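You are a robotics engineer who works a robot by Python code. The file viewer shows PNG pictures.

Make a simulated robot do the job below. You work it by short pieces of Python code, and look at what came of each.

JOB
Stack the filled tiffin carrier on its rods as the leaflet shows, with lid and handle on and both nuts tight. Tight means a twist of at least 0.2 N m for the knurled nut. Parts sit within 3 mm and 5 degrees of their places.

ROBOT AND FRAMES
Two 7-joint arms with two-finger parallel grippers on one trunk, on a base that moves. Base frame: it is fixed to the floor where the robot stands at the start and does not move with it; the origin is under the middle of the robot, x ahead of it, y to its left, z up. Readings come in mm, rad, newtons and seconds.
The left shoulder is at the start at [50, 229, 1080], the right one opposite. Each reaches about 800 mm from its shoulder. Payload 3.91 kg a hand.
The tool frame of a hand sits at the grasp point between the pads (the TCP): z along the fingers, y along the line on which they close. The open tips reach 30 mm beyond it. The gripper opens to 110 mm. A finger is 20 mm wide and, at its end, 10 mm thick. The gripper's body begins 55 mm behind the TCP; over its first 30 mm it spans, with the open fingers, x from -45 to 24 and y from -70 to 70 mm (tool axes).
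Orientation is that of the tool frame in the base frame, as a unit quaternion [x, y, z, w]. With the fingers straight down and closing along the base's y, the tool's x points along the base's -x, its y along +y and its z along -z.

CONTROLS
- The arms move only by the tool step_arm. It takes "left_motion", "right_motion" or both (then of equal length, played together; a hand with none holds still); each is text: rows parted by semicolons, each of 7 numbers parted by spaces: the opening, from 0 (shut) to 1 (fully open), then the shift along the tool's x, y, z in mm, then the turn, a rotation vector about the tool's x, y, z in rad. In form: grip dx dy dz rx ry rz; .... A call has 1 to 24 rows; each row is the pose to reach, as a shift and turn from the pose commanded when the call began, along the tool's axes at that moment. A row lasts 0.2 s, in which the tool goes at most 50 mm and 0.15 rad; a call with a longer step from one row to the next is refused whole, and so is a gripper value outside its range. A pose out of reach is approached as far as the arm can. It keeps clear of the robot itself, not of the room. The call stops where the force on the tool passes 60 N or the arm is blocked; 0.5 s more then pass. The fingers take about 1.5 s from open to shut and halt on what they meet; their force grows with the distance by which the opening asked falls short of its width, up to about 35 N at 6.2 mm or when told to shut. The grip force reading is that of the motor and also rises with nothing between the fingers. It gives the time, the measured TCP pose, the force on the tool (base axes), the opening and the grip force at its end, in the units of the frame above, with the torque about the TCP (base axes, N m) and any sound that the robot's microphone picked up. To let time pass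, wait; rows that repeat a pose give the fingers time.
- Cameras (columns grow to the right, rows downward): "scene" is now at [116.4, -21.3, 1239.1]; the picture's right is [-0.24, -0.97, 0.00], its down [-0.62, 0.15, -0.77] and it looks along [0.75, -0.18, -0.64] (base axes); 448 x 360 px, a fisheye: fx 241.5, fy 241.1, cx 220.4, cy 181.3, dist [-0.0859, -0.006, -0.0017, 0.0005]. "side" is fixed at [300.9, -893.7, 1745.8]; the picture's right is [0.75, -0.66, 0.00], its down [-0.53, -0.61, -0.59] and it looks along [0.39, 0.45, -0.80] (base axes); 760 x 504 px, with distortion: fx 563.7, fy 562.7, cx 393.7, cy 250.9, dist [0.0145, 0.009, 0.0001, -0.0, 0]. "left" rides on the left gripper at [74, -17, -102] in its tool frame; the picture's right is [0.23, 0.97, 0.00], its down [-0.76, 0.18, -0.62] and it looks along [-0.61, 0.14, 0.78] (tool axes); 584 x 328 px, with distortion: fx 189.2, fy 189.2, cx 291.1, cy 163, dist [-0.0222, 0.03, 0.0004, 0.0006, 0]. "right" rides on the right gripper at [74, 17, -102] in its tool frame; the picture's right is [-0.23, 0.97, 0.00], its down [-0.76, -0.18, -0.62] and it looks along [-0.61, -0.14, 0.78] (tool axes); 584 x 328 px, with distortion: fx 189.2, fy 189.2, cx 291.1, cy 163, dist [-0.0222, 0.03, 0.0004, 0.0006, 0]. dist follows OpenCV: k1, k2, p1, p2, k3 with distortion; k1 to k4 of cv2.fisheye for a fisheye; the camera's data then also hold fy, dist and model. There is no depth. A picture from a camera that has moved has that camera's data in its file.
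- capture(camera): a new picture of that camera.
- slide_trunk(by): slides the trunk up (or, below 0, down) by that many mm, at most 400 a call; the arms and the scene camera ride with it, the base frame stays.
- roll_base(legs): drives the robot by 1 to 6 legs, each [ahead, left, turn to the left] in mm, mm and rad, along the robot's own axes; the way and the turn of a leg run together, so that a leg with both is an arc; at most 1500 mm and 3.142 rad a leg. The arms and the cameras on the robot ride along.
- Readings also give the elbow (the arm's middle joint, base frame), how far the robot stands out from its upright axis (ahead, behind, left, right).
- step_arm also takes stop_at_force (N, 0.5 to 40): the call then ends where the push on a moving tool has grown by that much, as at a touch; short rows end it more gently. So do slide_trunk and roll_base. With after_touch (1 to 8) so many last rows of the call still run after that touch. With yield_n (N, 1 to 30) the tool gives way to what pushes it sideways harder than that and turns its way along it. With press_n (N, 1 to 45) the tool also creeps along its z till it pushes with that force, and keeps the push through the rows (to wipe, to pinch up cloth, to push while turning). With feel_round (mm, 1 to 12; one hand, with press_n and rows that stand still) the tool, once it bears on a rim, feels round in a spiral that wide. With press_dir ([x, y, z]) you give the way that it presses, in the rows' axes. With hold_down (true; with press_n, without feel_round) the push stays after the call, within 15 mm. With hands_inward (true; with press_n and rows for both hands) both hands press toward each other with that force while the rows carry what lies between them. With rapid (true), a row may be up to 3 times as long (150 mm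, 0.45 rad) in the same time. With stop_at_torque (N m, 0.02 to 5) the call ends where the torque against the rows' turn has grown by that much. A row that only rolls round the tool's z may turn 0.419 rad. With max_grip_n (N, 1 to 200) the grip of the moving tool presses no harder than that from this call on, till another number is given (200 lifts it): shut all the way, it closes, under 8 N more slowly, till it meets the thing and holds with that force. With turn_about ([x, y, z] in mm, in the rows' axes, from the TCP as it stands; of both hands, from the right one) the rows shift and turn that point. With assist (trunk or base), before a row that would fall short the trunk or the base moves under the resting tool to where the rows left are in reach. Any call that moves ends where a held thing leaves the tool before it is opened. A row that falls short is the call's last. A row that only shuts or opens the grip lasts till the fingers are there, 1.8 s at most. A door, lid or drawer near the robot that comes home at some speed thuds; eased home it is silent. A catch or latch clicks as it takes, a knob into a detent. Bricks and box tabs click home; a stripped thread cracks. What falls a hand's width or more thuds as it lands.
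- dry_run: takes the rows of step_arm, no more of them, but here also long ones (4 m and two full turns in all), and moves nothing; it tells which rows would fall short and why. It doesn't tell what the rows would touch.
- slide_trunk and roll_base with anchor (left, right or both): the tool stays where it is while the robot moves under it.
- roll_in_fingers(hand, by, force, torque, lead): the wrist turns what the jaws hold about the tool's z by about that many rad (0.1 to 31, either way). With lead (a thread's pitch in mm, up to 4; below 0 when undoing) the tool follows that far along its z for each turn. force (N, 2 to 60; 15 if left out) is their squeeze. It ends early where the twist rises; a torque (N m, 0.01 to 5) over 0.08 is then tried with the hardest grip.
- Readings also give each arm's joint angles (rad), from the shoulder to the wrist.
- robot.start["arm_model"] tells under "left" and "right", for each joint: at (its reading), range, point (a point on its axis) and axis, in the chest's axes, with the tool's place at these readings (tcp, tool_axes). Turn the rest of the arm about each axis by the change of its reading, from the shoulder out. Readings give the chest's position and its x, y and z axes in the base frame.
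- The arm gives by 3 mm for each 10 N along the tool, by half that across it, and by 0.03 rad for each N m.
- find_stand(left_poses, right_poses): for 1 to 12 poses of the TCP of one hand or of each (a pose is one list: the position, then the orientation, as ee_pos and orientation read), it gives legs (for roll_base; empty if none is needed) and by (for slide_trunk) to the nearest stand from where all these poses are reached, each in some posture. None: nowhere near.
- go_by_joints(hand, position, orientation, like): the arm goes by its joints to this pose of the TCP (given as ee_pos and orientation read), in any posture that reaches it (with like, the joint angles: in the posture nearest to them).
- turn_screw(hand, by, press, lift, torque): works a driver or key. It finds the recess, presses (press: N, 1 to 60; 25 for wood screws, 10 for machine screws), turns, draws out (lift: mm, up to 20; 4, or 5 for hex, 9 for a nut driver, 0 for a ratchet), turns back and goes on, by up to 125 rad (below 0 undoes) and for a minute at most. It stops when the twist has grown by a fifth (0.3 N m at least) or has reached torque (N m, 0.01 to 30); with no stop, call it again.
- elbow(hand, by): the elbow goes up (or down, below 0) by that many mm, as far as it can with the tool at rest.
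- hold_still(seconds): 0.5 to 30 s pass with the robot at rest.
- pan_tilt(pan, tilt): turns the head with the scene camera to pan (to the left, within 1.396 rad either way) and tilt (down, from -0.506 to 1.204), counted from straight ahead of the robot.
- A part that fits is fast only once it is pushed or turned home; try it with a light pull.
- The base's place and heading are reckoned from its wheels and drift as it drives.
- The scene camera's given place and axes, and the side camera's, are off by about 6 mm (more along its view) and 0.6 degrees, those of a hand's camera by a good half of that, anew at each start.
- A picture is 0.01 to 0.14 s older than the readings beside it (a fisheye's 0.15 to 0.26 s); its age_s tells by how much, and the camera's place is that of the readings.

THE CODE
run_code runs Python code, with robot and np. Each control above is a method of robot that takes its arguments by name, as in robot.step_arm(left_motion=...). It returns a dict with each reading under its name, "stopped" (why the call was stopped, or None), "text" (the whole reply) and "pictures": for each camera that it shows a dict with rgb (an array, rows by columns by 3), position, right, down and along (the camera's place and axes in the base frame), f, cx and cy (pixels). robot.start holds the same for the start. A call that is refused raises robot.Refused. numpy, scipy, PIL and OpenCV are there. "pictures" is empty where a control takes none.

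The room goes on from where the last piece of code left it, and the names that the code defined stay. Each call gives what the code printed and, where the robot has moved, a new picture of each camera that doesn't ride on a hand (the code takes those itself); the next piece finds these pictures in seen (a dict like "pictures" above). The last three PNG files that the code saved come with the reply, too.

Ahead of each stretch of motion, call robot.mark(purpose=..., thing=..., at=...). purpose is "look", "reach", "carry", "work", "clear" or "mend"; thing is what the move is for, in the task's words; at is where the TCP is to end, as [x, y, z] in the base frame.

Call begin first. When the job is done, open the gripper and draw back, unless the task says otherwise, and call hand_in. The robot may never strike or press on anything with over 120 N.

Request:
begin()

```text
The code runs in /workdir/runs/start0.
t: 0.0
left_ee_pos: [463.9, 92.2, 1015.5]
left_orientation: [-0.001, 1.0, 0.001, 0.0]
left_contact_force: [1.2, -0.3, -0.7]
left_wrist_torque: [0.03, 0.0, -0.02]
left_gripper_width: 110.1
left_gripper_force: 0.1
left_joint angles: [1.922, 0.478, -1.646, 1.599, -1.258, 1.649, -2.019]
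left_elbow: [318.4, 354.9, 1174.9]
right_ee_pos: [452.7, -323.3, 1081.4]
right_orientation: [0.0, 1.0, -0.001, 0.0]
right_contact_force: [-0.3, 0.3, 0.1]
right_wrist_torque: [0.0, 0.01, 0.01]
right_gripper_width: 109.8
right_gripper_force: 0.0
right_joint angles: [1.874, 0.977, -1.375, 1.585, -1.377, 2.011, -2.473]
right_elbow: [229.5, -475.8, 1140.7]
trunk travel left (down, up): [-300.0, 203.0]
robot x, y, heading: [0.5, 0.5, 0.002]
stands out: [510.0, 295.0, 415.0, 540.0]
chest position: [0.3, -1.5, 1080.2]
chest axes: [[1.0, 0.0, 0.0], [0.0, 1.0, 0.0], [0.0, 0.0, 1.0]]
head pan, tilt: [-0.241, 0.696]
at 0 s; pictures: scene, side
```

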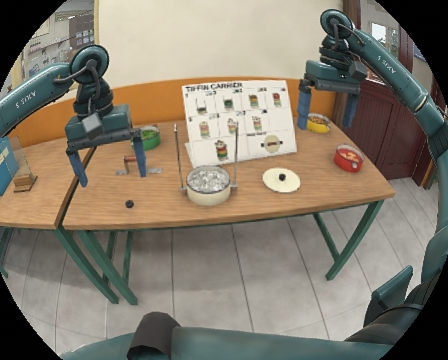

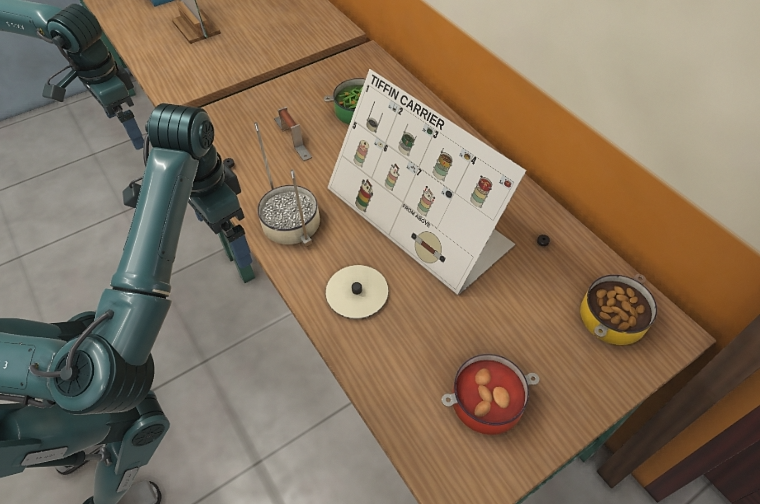

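```python
import numpy as np, cv2
from PIL import Image
print(robot.start.keys())
for k,v in robot.start.items():
    if k not in('pictures','text'): print(k, v)
P={}
for c in ['scene','side','left','right']:
    r=robot.capture(camera=c)
    print(r.keys() if c=='scene' else '')
    p=r['pictures'][c]
    P[c]=p
    print(c,{k:v for k,v in p.items() if k!='rgb'})
def save(p,name,box=None,s=1):
    im=Image.fromarray(np.asarray(p['rgb']).astype(np.uint8))
    if box: im=im.crop(box)
    im=im.resize((int(im.width*s),int(im.height*s)),Image.BICUBIC)
    im.save(name)
save(P['side'],'a.png',(310,55,540,305),5)
save(P['left'],'l.png',None,2)
save(P['right'],'r.png',None,2)
```

```text
dict_keys(['stopped', 'text', 't', 'left_ee_pos', 'left_orientation', 'left_contact_force', 'left_wrist_torque', 'left_gripper_width', 'left_gripper_force', 'left_joint angles', 'left_elbow', 'right_ee_pos', 'right_orientation', 'right_contact_force', 'right_wrist_torque', 'right_gripper_width', 'right_gripper_force', 'right_joint angles', 'right_elbow', 'trunk travel left (down, up)', 'robot x, y, heading', 'stands out', 'chest position', 'chest axes', 'head pan, tilt', 'pictures', 'arm_model'])
stopped None
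t 0.0
left_ee_pos [463.9, 92.2, 1015.5]
left_orientation [-0.001, 1.0, 0.001, 0.0]
left_contact_force [1.2, -0.3, -0.7]
left_wrist_torque [0.03, 0.0, -0.02]
left_gripper_width 110.1
left_gripper_force 0.1
left_joint angles [1.922, 0.478, -1.646, 1.599, -1.258, 1.649, -2.019]
left_elbow [318.4, 354.9, 1174.9]
right_ee_pos [452.7, -323.3, 1081.4]
right_orientation [0.0, 1.0, -0.001, 0.0]
right_contact_force [-0.3, 0.3, 0.1]
right_wrist_torque [0.0, 0.01, 0.01]
right_gripper_width 109.8
right_gripper_force 0.0
right_joint angles [1.874, 0.977, -1.375, 1.585, -1.377, 2.011, -2.473]
right_elbow [229.5, -475.8, 1140.7]
trunk travel left (down, up) [-300.0, 203.0]
robot x, y, heading [0.5, 0.5, 0.002]
stands out [510.0, 295.0, 415.0, 540.0]
chest position [0.3, -1.5, 1080.2]
chest axes [[1.0, 0.0, 0.0], [0.0, 1.0, 0.0], [0.0, 0.0, 1.0]]
head pan, tilt [-0.241, 0.696]
arm_model {'left': {'at': [1.92091, 0.47787, -1.64515, 1.59802, -1.25838, 1.65003, -2.01987], 'range': [[-1.15192, 2.96706], [-0.40143, 2.56563], [-2.56563, 2.56563], [0.03491, 2.51327], [-2.86234, 2.86234], [-2.00713, 2.00713], [-3.00197, 3.00197]], 'point': [[50.0, 164.6, 0.0], [50.0, 229.0, 0.0], [127.6, 271.8, 28.3], [317.7, 353.9, 96.2], [376.2, 276.4, 109.9], [464.7, 93.3, 126.0], [464.7, 93.3, 71.0]], 'axis': [[0.0, -1.0, 0.0], [-0.343, 0.0, 0.9393], [-0.8341, -0.4599, -0.3045], [0.3099, 0.066, -0.9485], [-0.4335, 0.8977, -0.0791], [0.9005, 0.4349, 0.0004], [-0.0003, -0.0002, 1.0]], 'slides': [False, False, False, False, False, False, False], 'tcp': [464.7, 93.3, -64.0], 'tool_axes': [[-1.0, -0.0008, -0.0003], [-0.0008, 1.0, 0.0002], [0.0003, 0.0002, -1.0]]}, 'right': {'at': [1.87431, 0.97669, -1.37602, 1.58546, -1.37794, 2.00992, -2.47261], 'range': [[-1.15192, 2.96706], [-0.40143, 2.56563], [-2.56563, 2.56563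], [0.03491, 2.51327], [-2.86234, 2.86234], [-2.00713, 2.00713], [-3.00197, 3.00197]], 'point': [[50.0, -164.6, 0.0], [50.0, -229.0, 0.0], [99.7, -306.1, 15.6], [230.0, -474.9, 60.4], [309.0, -437.4, 104.7], [453.9, -322.9, 191.4], [453.9, -322.9, 136.4]], 'axis': [[0.0, -1.0, 0.0], [0.2988, 0.0, -0.9543], [0.5342, -0.8286, 0.1673], [-0.4462, -0.1084, 0.8883], [0.71, 0.5613, 0.4252], [-0.6202, 0.7845, 0.0], [0.0, 0.0, -1.0]], 'slides': [False, False, False, False, False, False, False], 'tcp': [453.9, -322.9, 1.4], 'tool_axes': [[-1.0, 0.0001, 0.0], [0.0001, 1.0, 0.0], [0.0, 0.0, -1.0]]}}
dict_keys(['stopped', 'text', 'taken', 'pictures'])
scene {'position': array([ 116.4,  -21.3, 1239.1]), 'right': array([-0.2381, -0.9712,  0.    ]), 'down': array([-0.6227,  0.1526, -0.7675]), 'along': array([ 0.7454, -0.1827, -0.6411]), 'f': 241.5, 'cx': 220.4, 'cy': 181.3, 'fy': 241.1, 'dist': array([-0.0859, -0.006 , -0.0017,  0.0005]), 'model': 'fisheye', 'age_s': 0.215}

side {'position': array([ 300.9, -893.7, 1745.8]), 'right': array([ 0.7533, -0.6577,  0.    ]), 'down': array([-0.5292, -0.6061, -0.5938]), 'along': array([ 0.3905,  0.4473, -0.8046]), 'f': 563.7, 'cx': 393.7, 'cy': 250.9, 'fy': 562.7, 'dist': array([ 0.0145,  0.009 ,  0.0001, -0.    ,  0.    ]), 'model': 'radial', 'age_s': 0.111}

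left {'position': array([ 389.4,   75.1, 1118.7]), 'right': array([-2.282e-01,  9.737e-01,  3.000e-04]), 'down': array([0.7614, 0.1782, 0.6234]), 'along': array([ 0.6069,  0.1425, -0.7819]), 'f': 189.2, 'cx': 291.1, 'cy': 163.0, 'fy': 189.2, 'dist': array([-0.0222,  0.03  ,  0.0004,  0.0006,  0.    ]), 'model': 'radial', 'age_s': 0.108}

right {'position': array([ 380.4, -307.4, 1181.7]), 'right': array([0.2277, 0.9737, 0.002 ]), 'down': array([ 0.7612, -0.1792,  0.6233]), 'along': array([ 0.6073, -0.1405, -0.782 ]), 'f': 189.2, 'cx': 291.1, 'cy': 163.0, 'fy': 189.2, 'dist': array([-0.0222,  0.03  ,  0.0004,  0.0006,  0.    ]), 'model': 'radial', 'age_s': 0.116}
at 0 s; pictures: a.png, l.png, r.png
```

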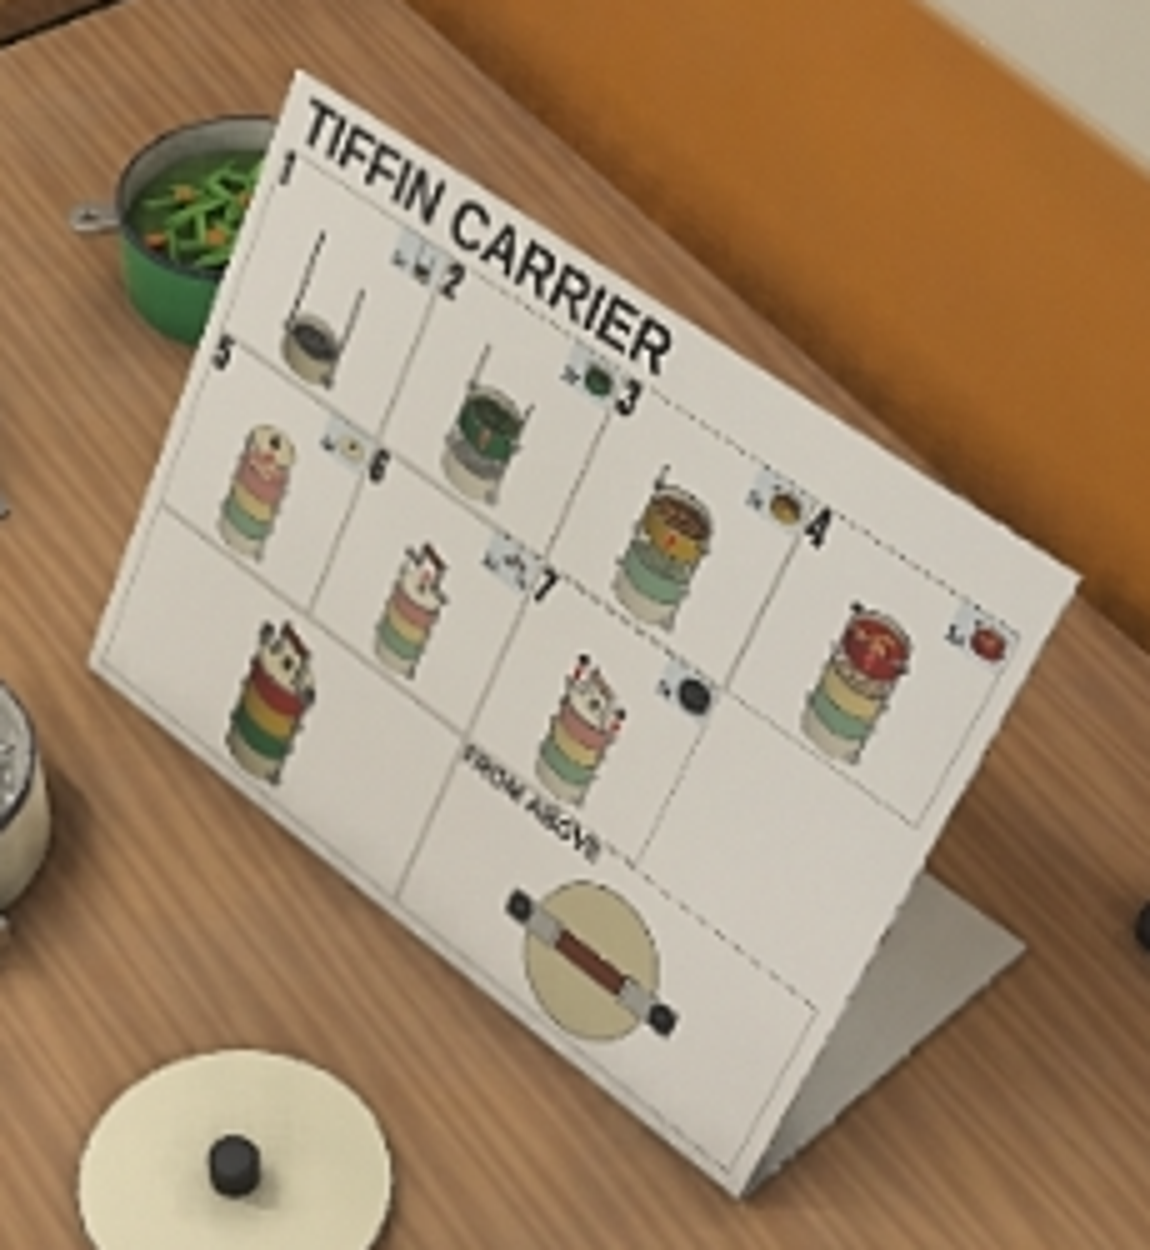

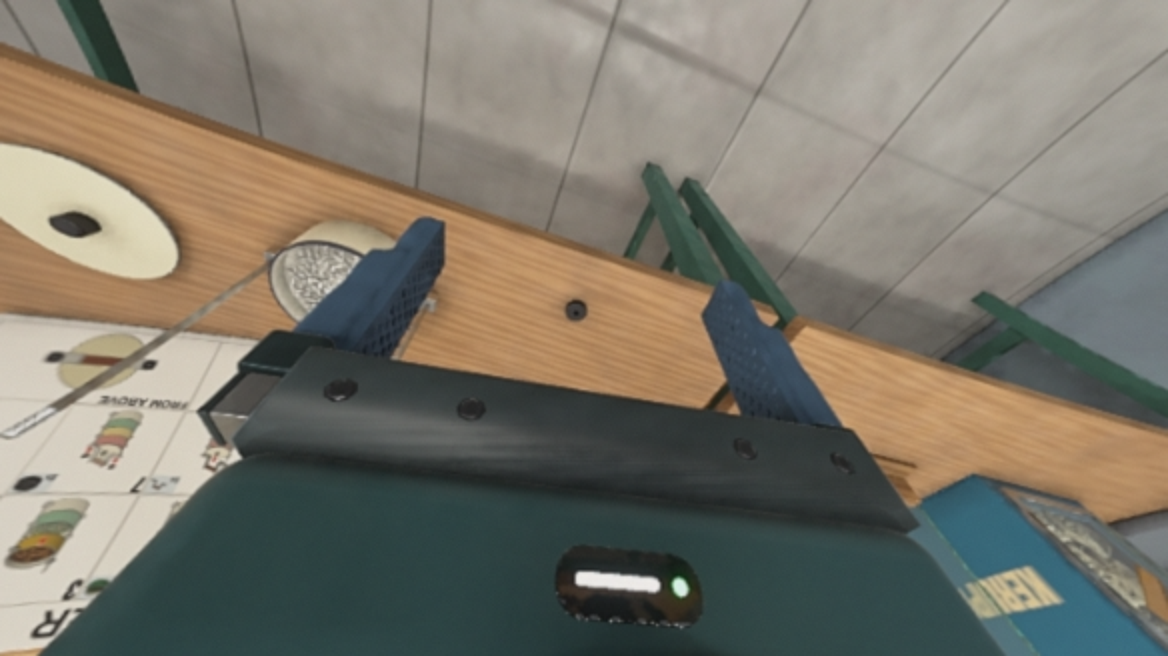

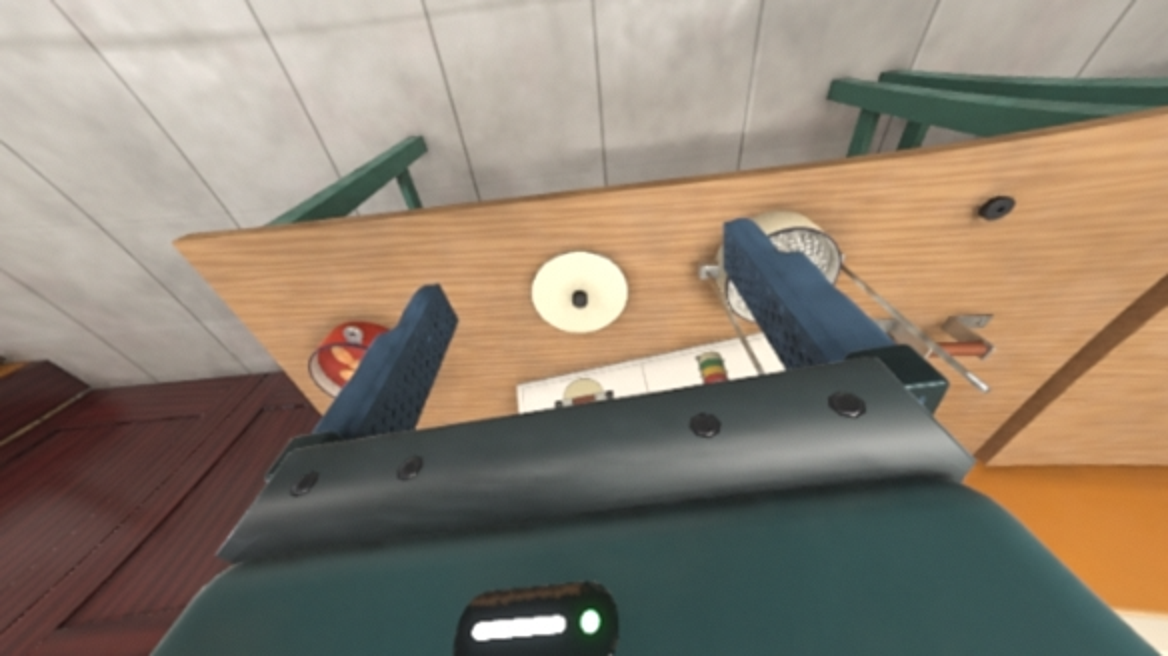

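```python
from scipy.spatial.transform import Rotation as Rot
from scipy.optimize import least_squares
def camR(p): return np.array([p['right'],p['down'],p['along']],float)
def camK(p): return np.array([[p['f'],0,p['cx']],[0,p['fy'],p['cy']],[0,0,1.]])
def proj(p,X):
    X=np.atleast_2d(np.array(X,float))
    Y=(X-np.array(p['position']))@camR(p).T
    if p['model']=='fisheye':
        uv,_=cv2.fisheye.projectPoints(Y.reshape(-1,1,3),np.zeros(3),np.zeros(3),camK(p),np.array(p['dist'],float))
    else:
        uv,_=cv2.projectPoints(Y.reshape(-1,1,3),np.zeros(3),np.zeros(3),camK(p),np.array(p['dist'],float))
    return uv.reshape(-1,2)
def ray(p,uv):
    uv=np.array(uv,float).reshape(-1,1,2)
    if p['model']=='fisheye':
        n=cv2.fisheye.undistortPoints(uv,camK(p),np.array(p['dist'],float))
    else:
        n=cv2.undistortPointsIter(uv,camK(p),np.array(p['dist'],float),None,None,(3,100,1e-9))
    n=n.reshape(-1,2)
    d=np.c_[n,np.ones(len(n))]@camR(p)
    return d/np.linalg.norm(d,axis=1)[:,None]
def onz(p,uv,z):
    d=ray(p,uv); o=np.array(p['position'])
    return o+d*((z-o[2])/d[:,2])[:,None]
def tri(obs):
    A=np.zeros((3,3));b=np.zeros(3)
    for p,uv in obs:
        d=ray(p,uv)[0];M=np.eye(3)-np.outer(d,d);A+=M;b+=M@np.array(p['position'])
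    X=np.linalg.solve(A,b)
    return X.round(1),[ (proj(p,X)[0]-uv).round(1).tolist() for p,uv in obs]
from PIL import ImageDraw
def crop(p,name,box,s,pts=None,grid=10,ret=False):
    im=Image.fromarray(np.asarray(p['rgb']).astype(np.uint8)).crop(box)
    im=im.resize((int(im.width*s),int(im.height*s)),Image.BICUBIC)
    d=ImageDraw.Draw(im)
    if grid:
        for x in range((box[0]//grid+1)*grid,box[2],grid):
            X=(x-box[0]+.5)*s; d.line([(X,0),(X,8)],fill=(255,255,0)); d.text((X+2,8),str(x),fill=(255,255,0))
        for y in range((box[1]//grid+1)*grid,box[3],grid):
            Y=(y-box[1]+.5)*s; d.line([(0,Y),(8,Y)],fill=(255,255,0)); d.text((10,Y-5),str(y),fill=(255,255,0))
    if pts is not None:
        for u,v in pts:
            X=(u-box[0]+.5)*s;Y=(v-box[1]+.5)*s
            d.ellipse([X-1.5,Y-1.5,X+1.5,Y+1.5],fill=(0,255,255))
    if ret: return im
    im.save(name)
crop(P['side'],'a.png',(230,90,400,330),5)
crop(P['side'],'b.png',(430,220,680,450),5)
crop(P['scene'],'c.png',(100,70,380,230),5)
```

```text
at 0 s; pictures: a.png, b.png, c.png
```

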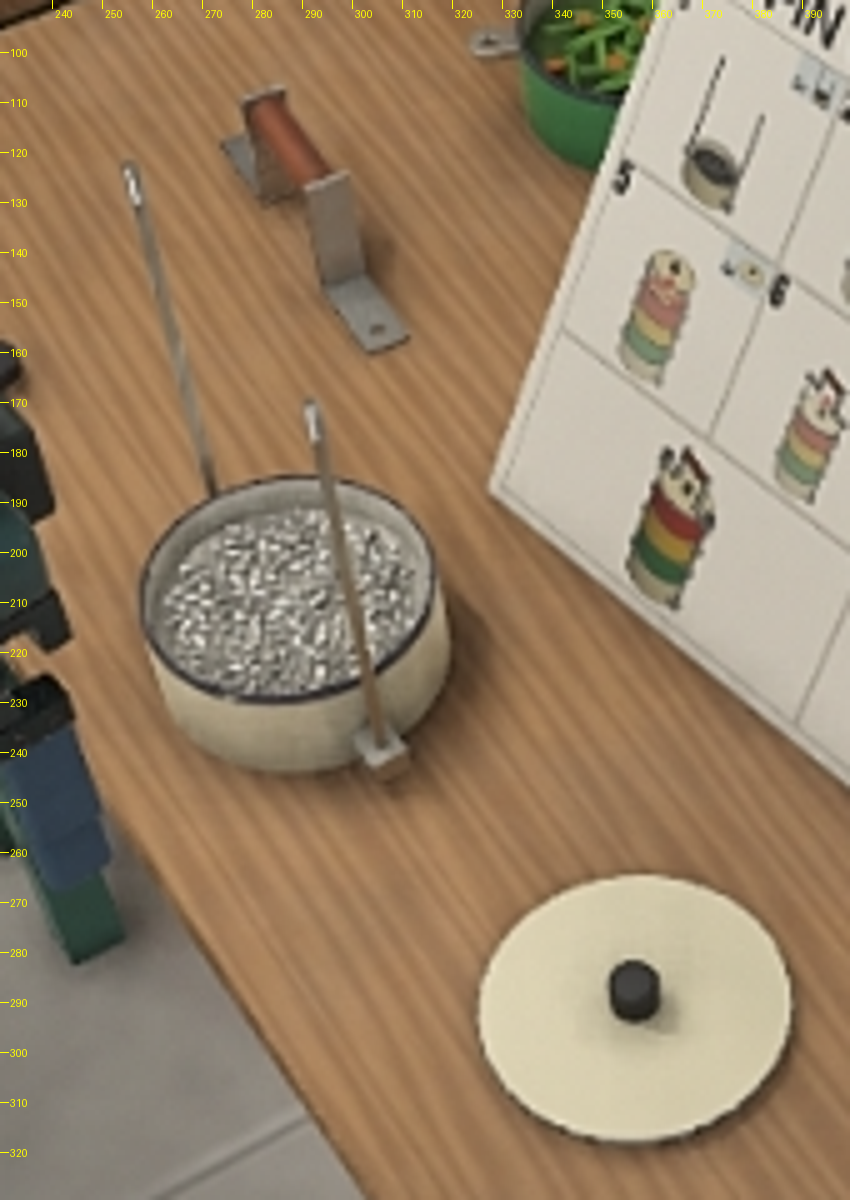

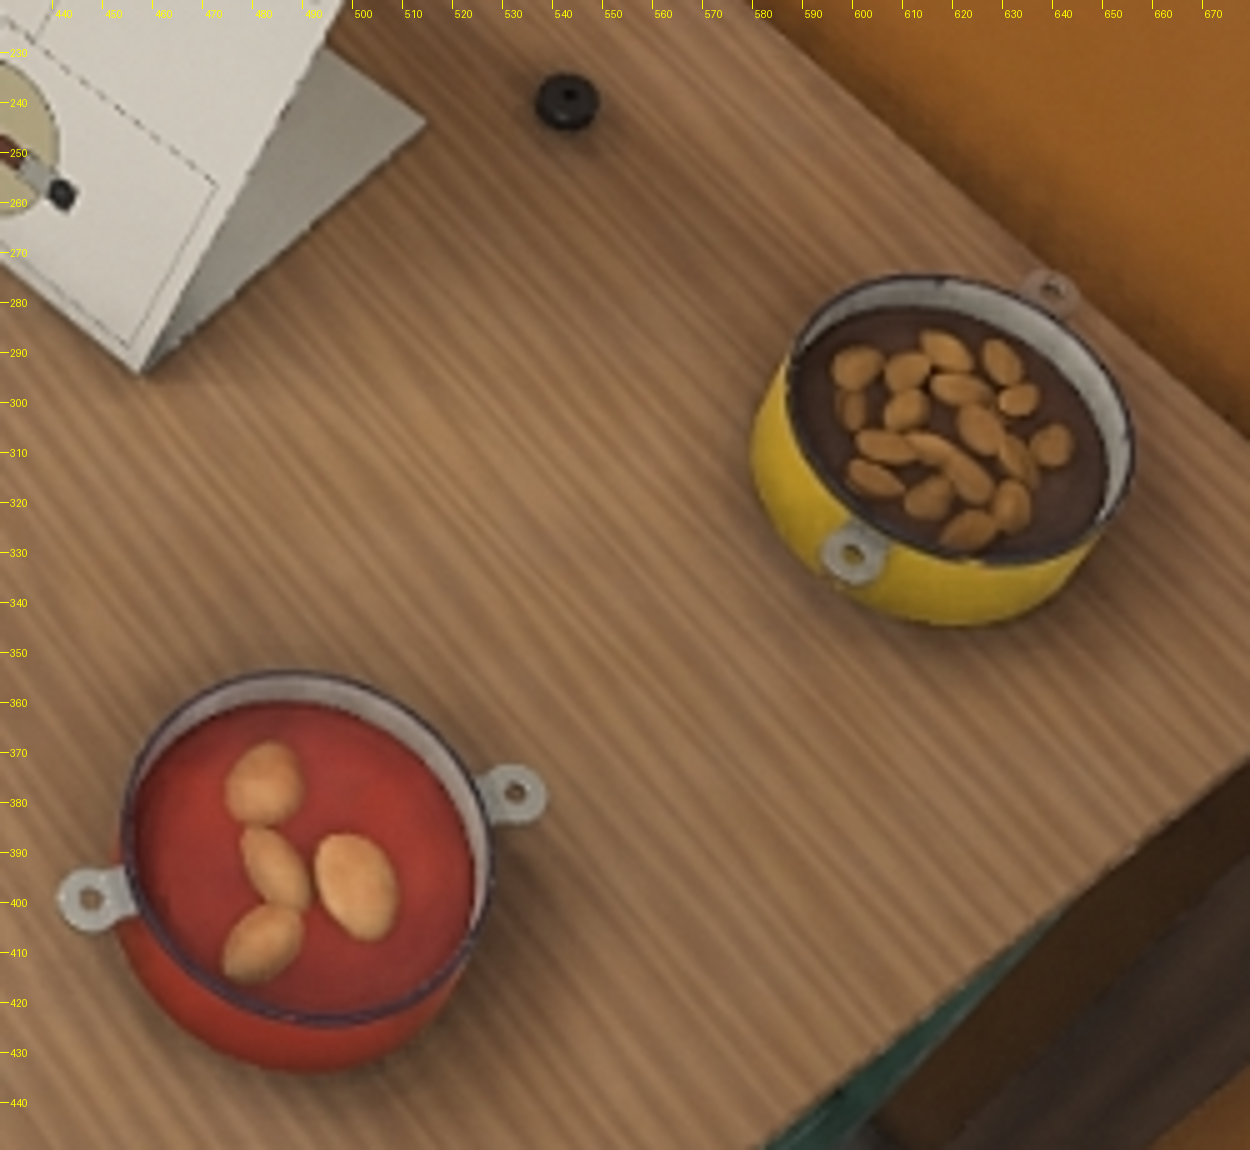

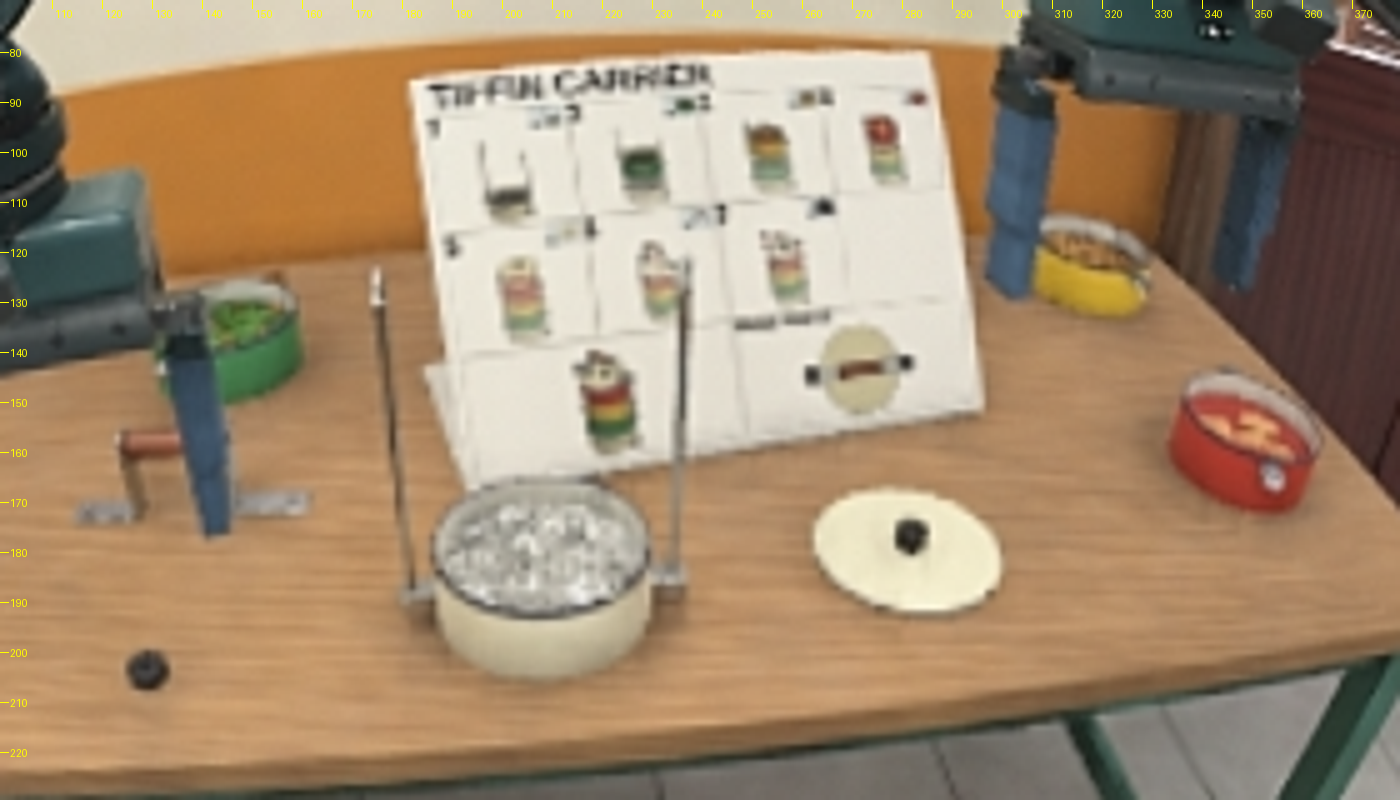

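```python
crop(P['right'],'a.png',(330,80,530,220),6)
crop(P['left'],'b.png',(0,50,320,240),4)
crop(P['right'],'c.png',(70,100,330,220),5)
```

```text
at 0 s; pictures: a.png, b.png, c.png
```

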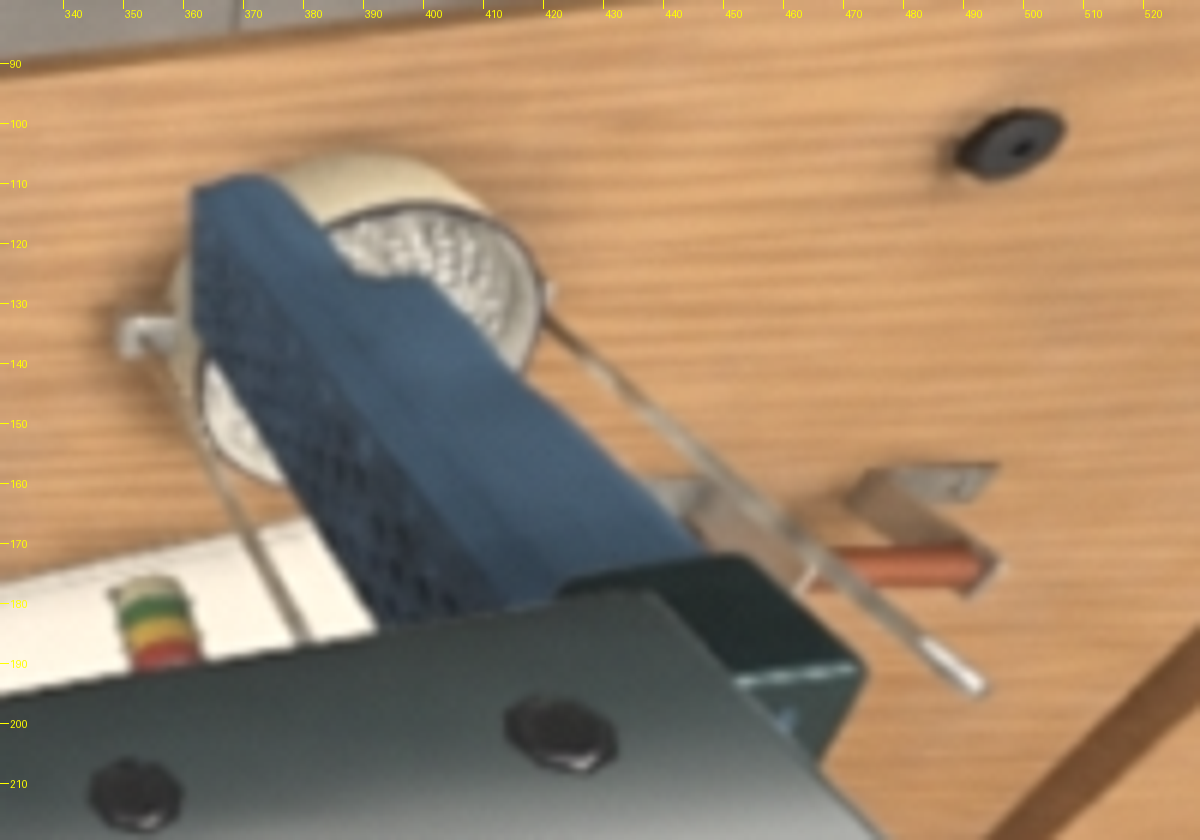

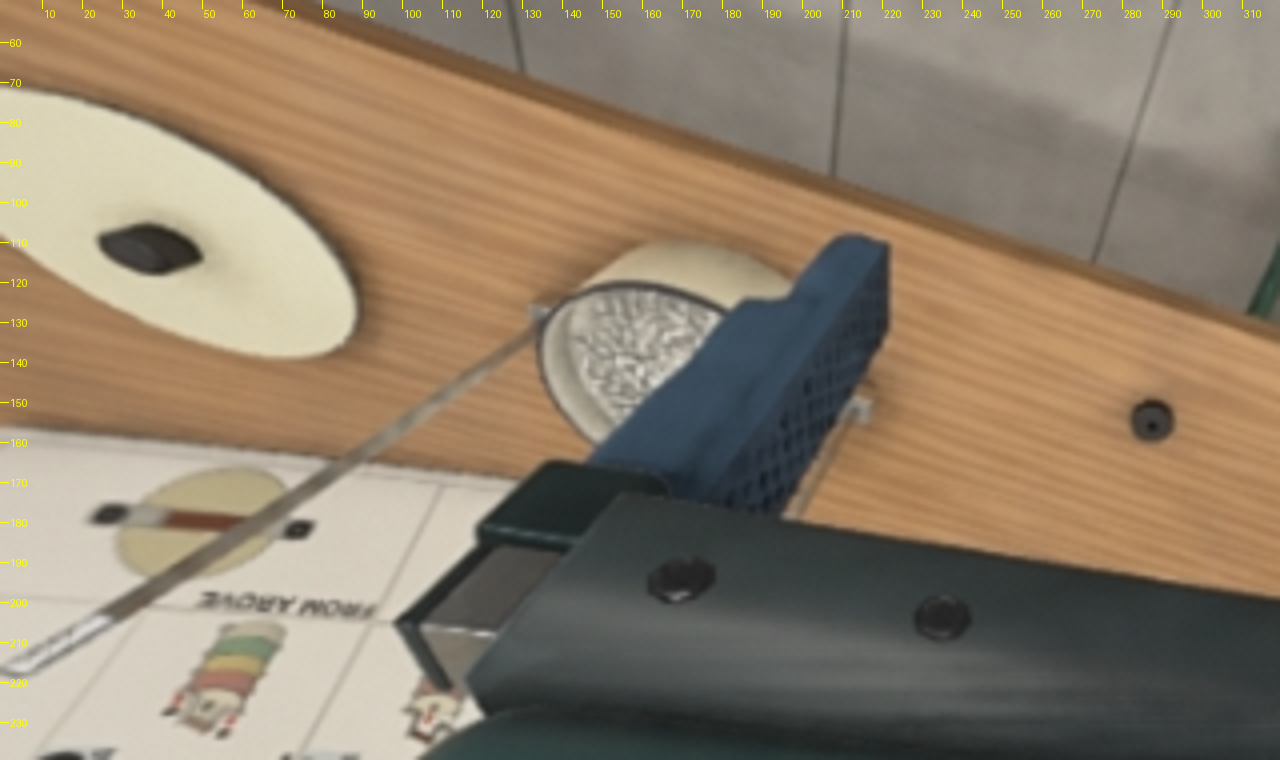

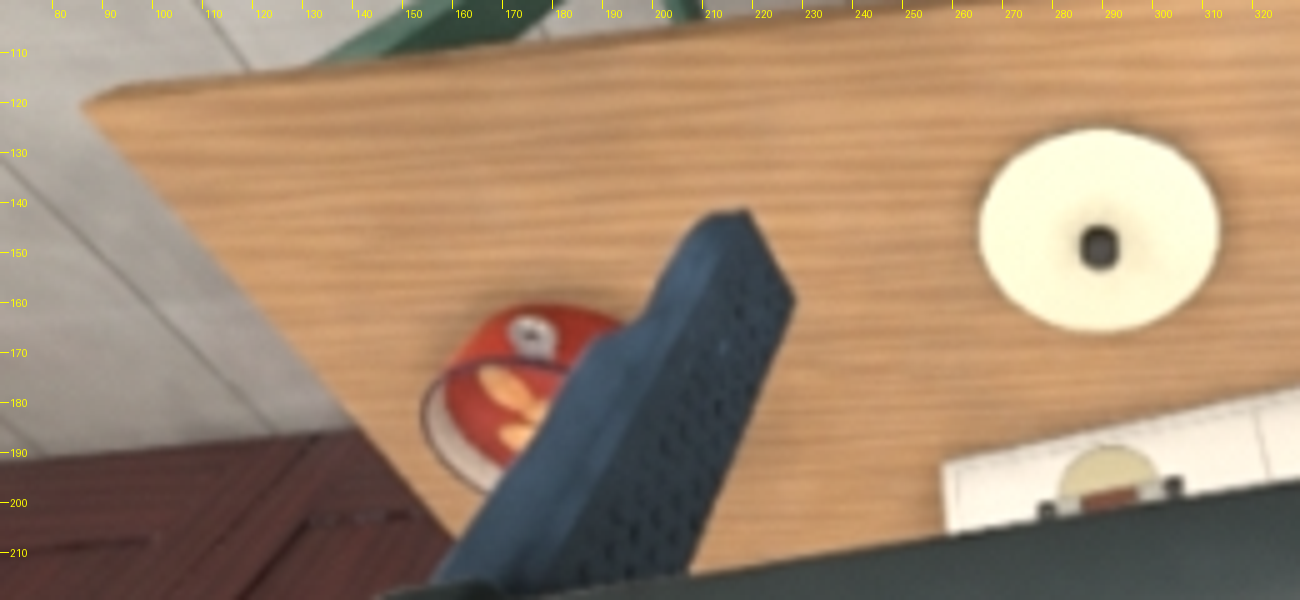

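```python
S,C,L,R=P['side'],P['scene'],P['left'],P['right']
obs0={
'rodLtop':[(S,(255.3,122.5)),(C,(174.9,123.5)),(R,(493,194.3))],
'rodRtop':[(S,(291.7,170.1)),(C,(236.9,121.1)),(L,(2.5,216.5))],
'rodRbot':[(S,(305.7,237.9)),(C,(234.3,184.1)),(R,(353.3,135.8)),(L,(135.3,128.5))],
'rodLbot':[(C,(181.7,187.5)),(L,(213.8,152))],
'knob':[(S,(356.3,285.1)),(C,(281.9,175.3)),(R,(289.5,150.3)),(L,(32,112.3))],
'nut1':[(C,(128.9,202.3)),(R,(499.8,104)),(L,(287.5,155.8))],
'redN':[(S,(447.7,399.3)),(C,(353.9,164.3)),(R,(176.1,166.3))],
'leafBR':[(S,(457.3,294.5)),(C,(296.3,151.7)),(R,(257.9,192.3))],
'hR':[(S,(304.9,155.3)),(C,(158.1,169.9))],
'hL':[(C,(117.9,172.1)),(R,(489,160.5))],
'leafTL':[(S,(369.1,68.5)),(C,(181.5,85.3))],
'leafTR':[(S,(526.1,169.9)),(C,(285.3,79.7))],
}
for k,o in obs0.items(): print(k,*tri(o))
```

```text
rodLtop [677.5 -39.9 974.2] [[2.0, 1.6], [0.2, -0.5], [4.9, -0.4]]
rodRtop [ 651.1 -196.6  975.2] [[-0.7, 1.6], [0.3, -1.1], [4.7, 0.4]]
rodRbot [ 653.2 -200.3  762.2] [[1.2, 2.7], [1.1, -1.3], [3.1, -1.6], [0.7, 1.2]]
rodLbot [670.5 -38.3 764.8] [[0.4, -0.8], [0.9, -0.7]]
knob [ 659.6 -368.1  762.2] [[0.9, 2.3], [1.3, -1.6], [3.0, -1.5], [0.8, 0.8]]
nut1 [662.5 132.5 741.2] [[1.0, 0.2], [0.7, 0.1], [0.9, 0.3]]
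redN [ 622.8 -671.4  788.8] [[0.6, 0.6], [1.4, -1.2], [3.3, -1.5]]
leafBR [ 812.5 -513.1  742.3] [[1.1, 1.5], [1.2, -1.8], [2.6, -1.9]]
hR [815.2  36.9 739.8] [[-0.0, 1.3], [-0.6, -0.7]]
hL [865.4 198.5 721.7] [[-0.1, -0.1], [-0.2, -0.1]]
leafTL [ 941.   -80.9 1001. ] [[0.2, 1.6], [-0.6, -0.7]]
leafTR [ 967.2 -500.6  997.4] [[-0.1, 1.6], [-0.4, -0.6]]
at 0 s; pictures: none, as the robot has not moved
```

```python
def circ(p,uvs,z):
    X=onz(p,uvs,z)[:,:2]
    f=lambda q: np.linalg.norm(X-q[:2],axis=1)-q[2]
    s=least_squares(f,np.r_[X.mean(0),60]); return s.x.round(1), s.fun.round(1)
def px(pts,box,s): return np.array(pts,float)/s+np.array(box[:2])-.5
print('red',circ(S,px([(290,672),(123,830),(325,1024),(492,860),(180,712),(430,733),(165,945),(450,972)],(430,220),5),793))
print('yel',circ(S,px([(920,276),(789,375),(1010,561),(1133,450),(1060,322),(835,297),(1095,532),(830,484)],(430,220),5),793))
print('base',circ(S,px([(296,477),(142,600),(280,699),(437,570),(185,518),(400,512),(400,658),(180,671)],(230,90),5),793))
print('lid',circ(S,px([(640,874),(479,1010),(635,1140),(792,1005)],(230,90),5),742))
print('red holes',onz(S,[(447.7,399.3),(532.7,378.1)],788))
print('yel holes',onz(S,[(599.9,330.1),(639.7,277.7)],788))
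print('green hole',onz(S,px([(489,41)],(230,90),5),788), onz(C,px([(280,277)],(100,70),5),788))
print('nut2',onz(S,[(543.3,238.5)],746))
print('table S',onz(S,[(714,342),(372,41),(200,108),(425,503)],735))
print('table C',onz(C,[(394,197),(63,225)],735))
print('leaf',onz(S,[(327.1,186.9),(457.3,294.5),(514.5,244)],735), onz(C,px([(425,367)],(100,70),5),735))
crop(S,'a.png',(310,60,390,135),12)
crop(C,'b.png',(110,110,180,180),12)
crop(C,'c.png',(0,200,448,360),3)
```

```text
red (array([ 693.9, -706.1,   65.2]), array([ 0.9, -0.1,  0.4,  0.1, -0.5, -0.5, -0. , -0.2]))
yel (array([1017.8, -752.2,   65.5]), array([-0.6, -0.2, -0.1, -0.2,  0.5,  0.4,  0. ,  0.2]))
base (array([ 665.7, -115.9,   65.4]), array([ 0.9, -0.2, -0.7,  0.1,  0.7, -2. ,  1.8, -0.6]))
lid (array([ 661.9, -361.6,   66. ]), array([ 0.2, -0.2,  0.2, -0.2]))
red holes [[ 623.00891307 -669.71719171  788.        ]
 [ 766.75952648 -742.01019055  788.        ]]
yel holes [[ 938.47361035 -761.87433973  788.        ]
 [1098.05390525 -741.41920464  788.        ]]
green hole [[964.78396973 133.12238525 788.        ]] [[1083.25220627   34.25348233  788.        ]]
nut2 [[1061.12608675 -532.08312288  746.        ]]
table S [[1121.54711649 -918.01782881  735.        ]
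 [1268.38295339  315.63424759  735.        ]
 [ 712.5107971   382.72067318  735.        ]
 [ 486.0164498  -761.13690584  735.        ]]
table C [[ 448.48121311 -799.49031456  735.        ]
 [ 609.25103482  381.90832314  735.        ]]
leaf [[ 796.9171616   -79.27308329  735.        ]
 [ 817.20673577 -506.10031653  735.        ]
 [1008.69232594 -495.77730228  735.        ]] [[978.1726337  -80.04490805 735.        ]]
at 0 s; pictures: a.png, b.png, c.png
```

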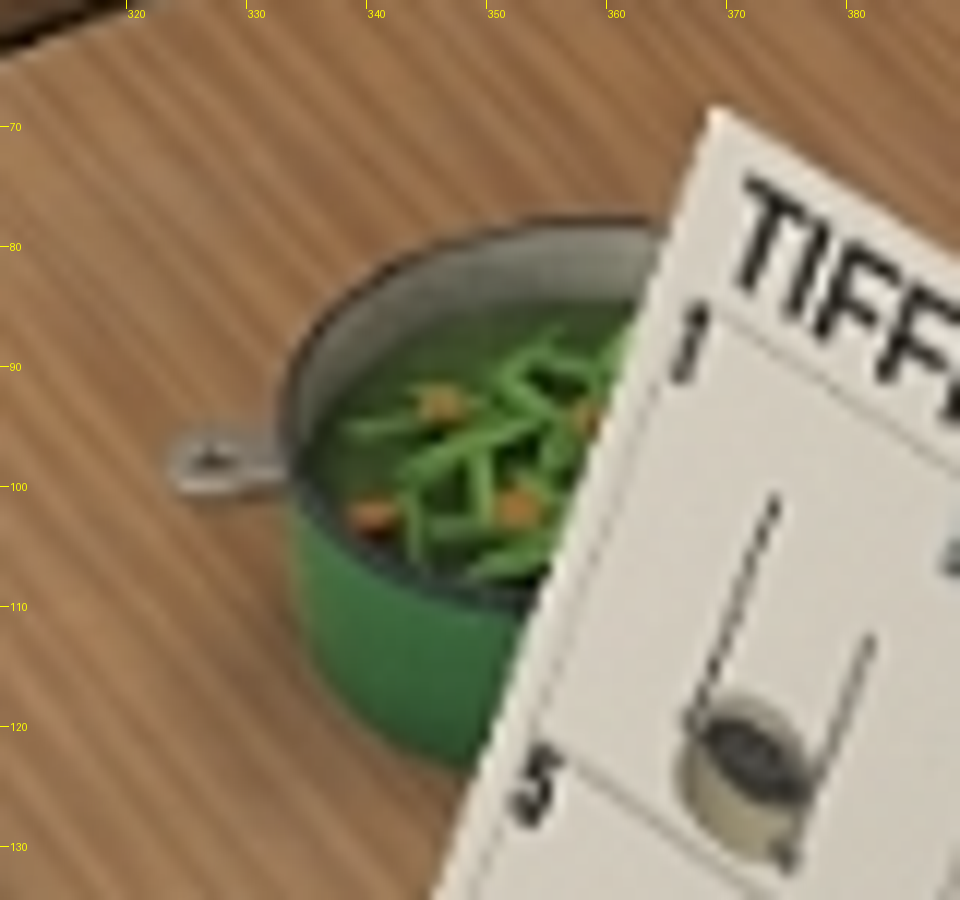

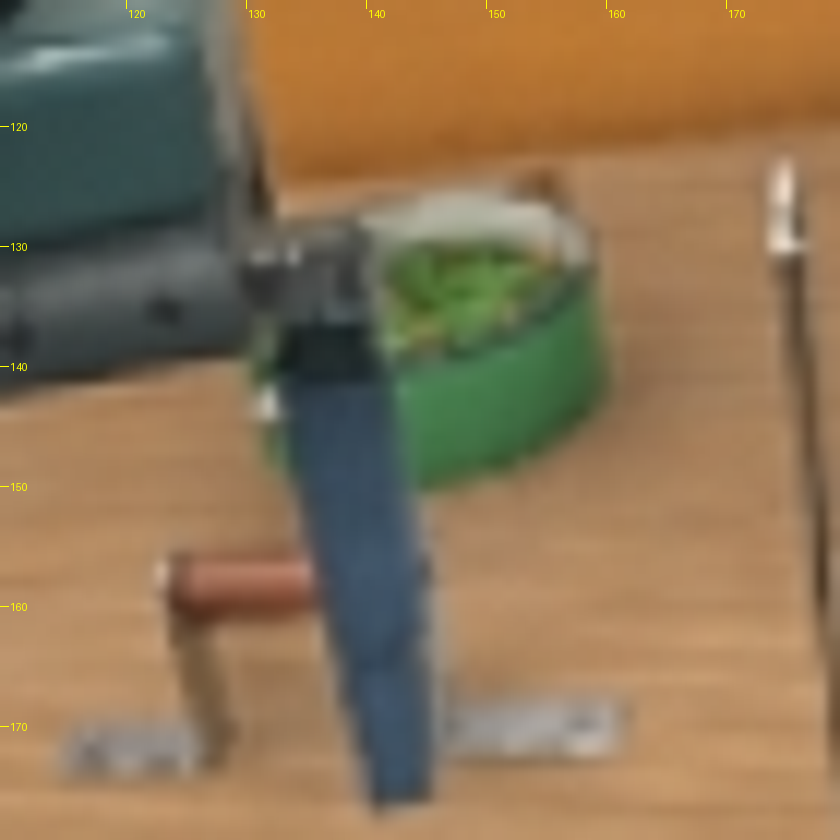

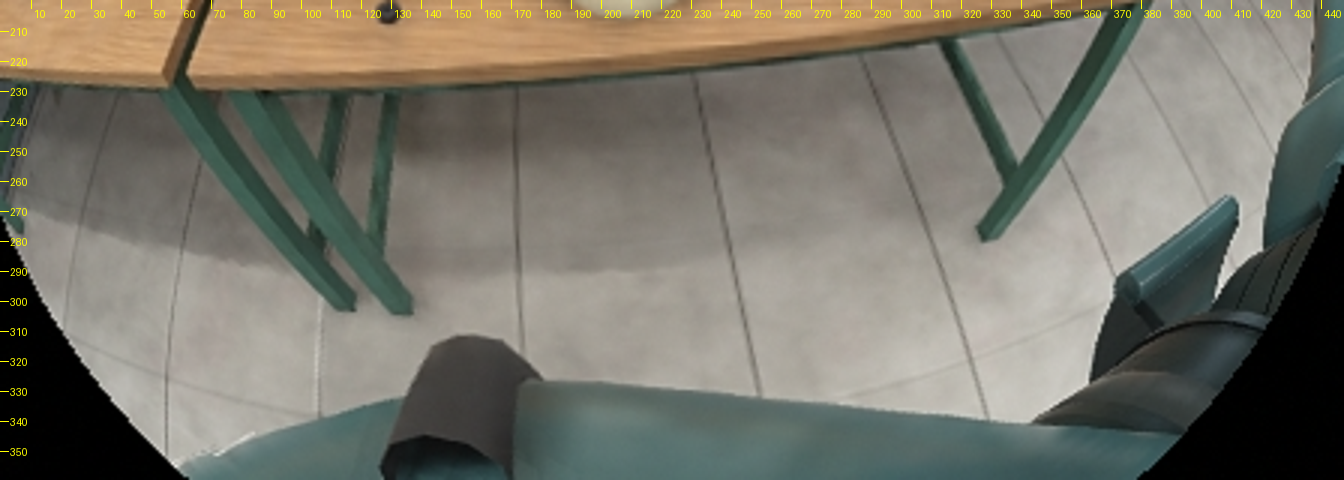

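```python
def Rtool(psi,lean=0,roll=0):
    R0=Rot.from_euler('z',psi,degrees=True)*Rot.from_quat([0,1,0,0])
    return R0*Rot.from_euler('y',lean,degrees=True)*Rot.from_euler('x',roll,degrees=True)
def pose(p,psi,lean=0): return list(map(float,p))+Rtool(psi,lean).as_quat().round(5).tolist()
print('legs',onz(C,[(133,303),(328,279),(115,302)],0))
def fs(**k):
    try:
        r=robot.find_stand(**k); print(r['text'] if isinstance(r,dict) else r)
    except Exception as e: print('err',e)
fs(left_poses=[pose([1067,134,805],140),pose([728,-128,1010],82),pose([728,-128,850],82)])
fs(left_poses=[pose([983,34,805],140),pose([598,-110,1010],82),pose([598,-110,850],82)])
fs(right_poses=[pose([1010,-689,805],7)])
fs(right_poses=[pose([1010,-689,805],7),pose([728,-128,1010],-98),pose([728,-128,900],-98)])
fs(right_poses=[pose([1061,-534,768],-90)])
crop(S,'a.png',(0,230,300,504),4,grid=20)
```

```text
legs [[ 639.95138196  353.94328446    0.        ]
 [ 504.49478969 -787.02902268    0.        ]
 [ 651.89059645  468.82935696    0.        ]]
legs: [[375.0, 75.0, 0.0], [0.0, 0.0, -0.524]]
by: -100.0
legs: [[375.0, -75.0, 0.0], [0.0, 0.0, -0.262]]
by: 0.0
legs: [[300.0, -450.0, 0.0], [0.0, 0.0, 1.047]]
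by: -100.0
legs: [[300.0, -450.0, 0.0], [0.0, 0.0, 1.047]]
by: -100.0
legs: [[300.0, -450.0, 0.0], [0.0, 0.0, 1.047]]
by: -100.0
at 0 s; pictures: scene, side, a.png
```

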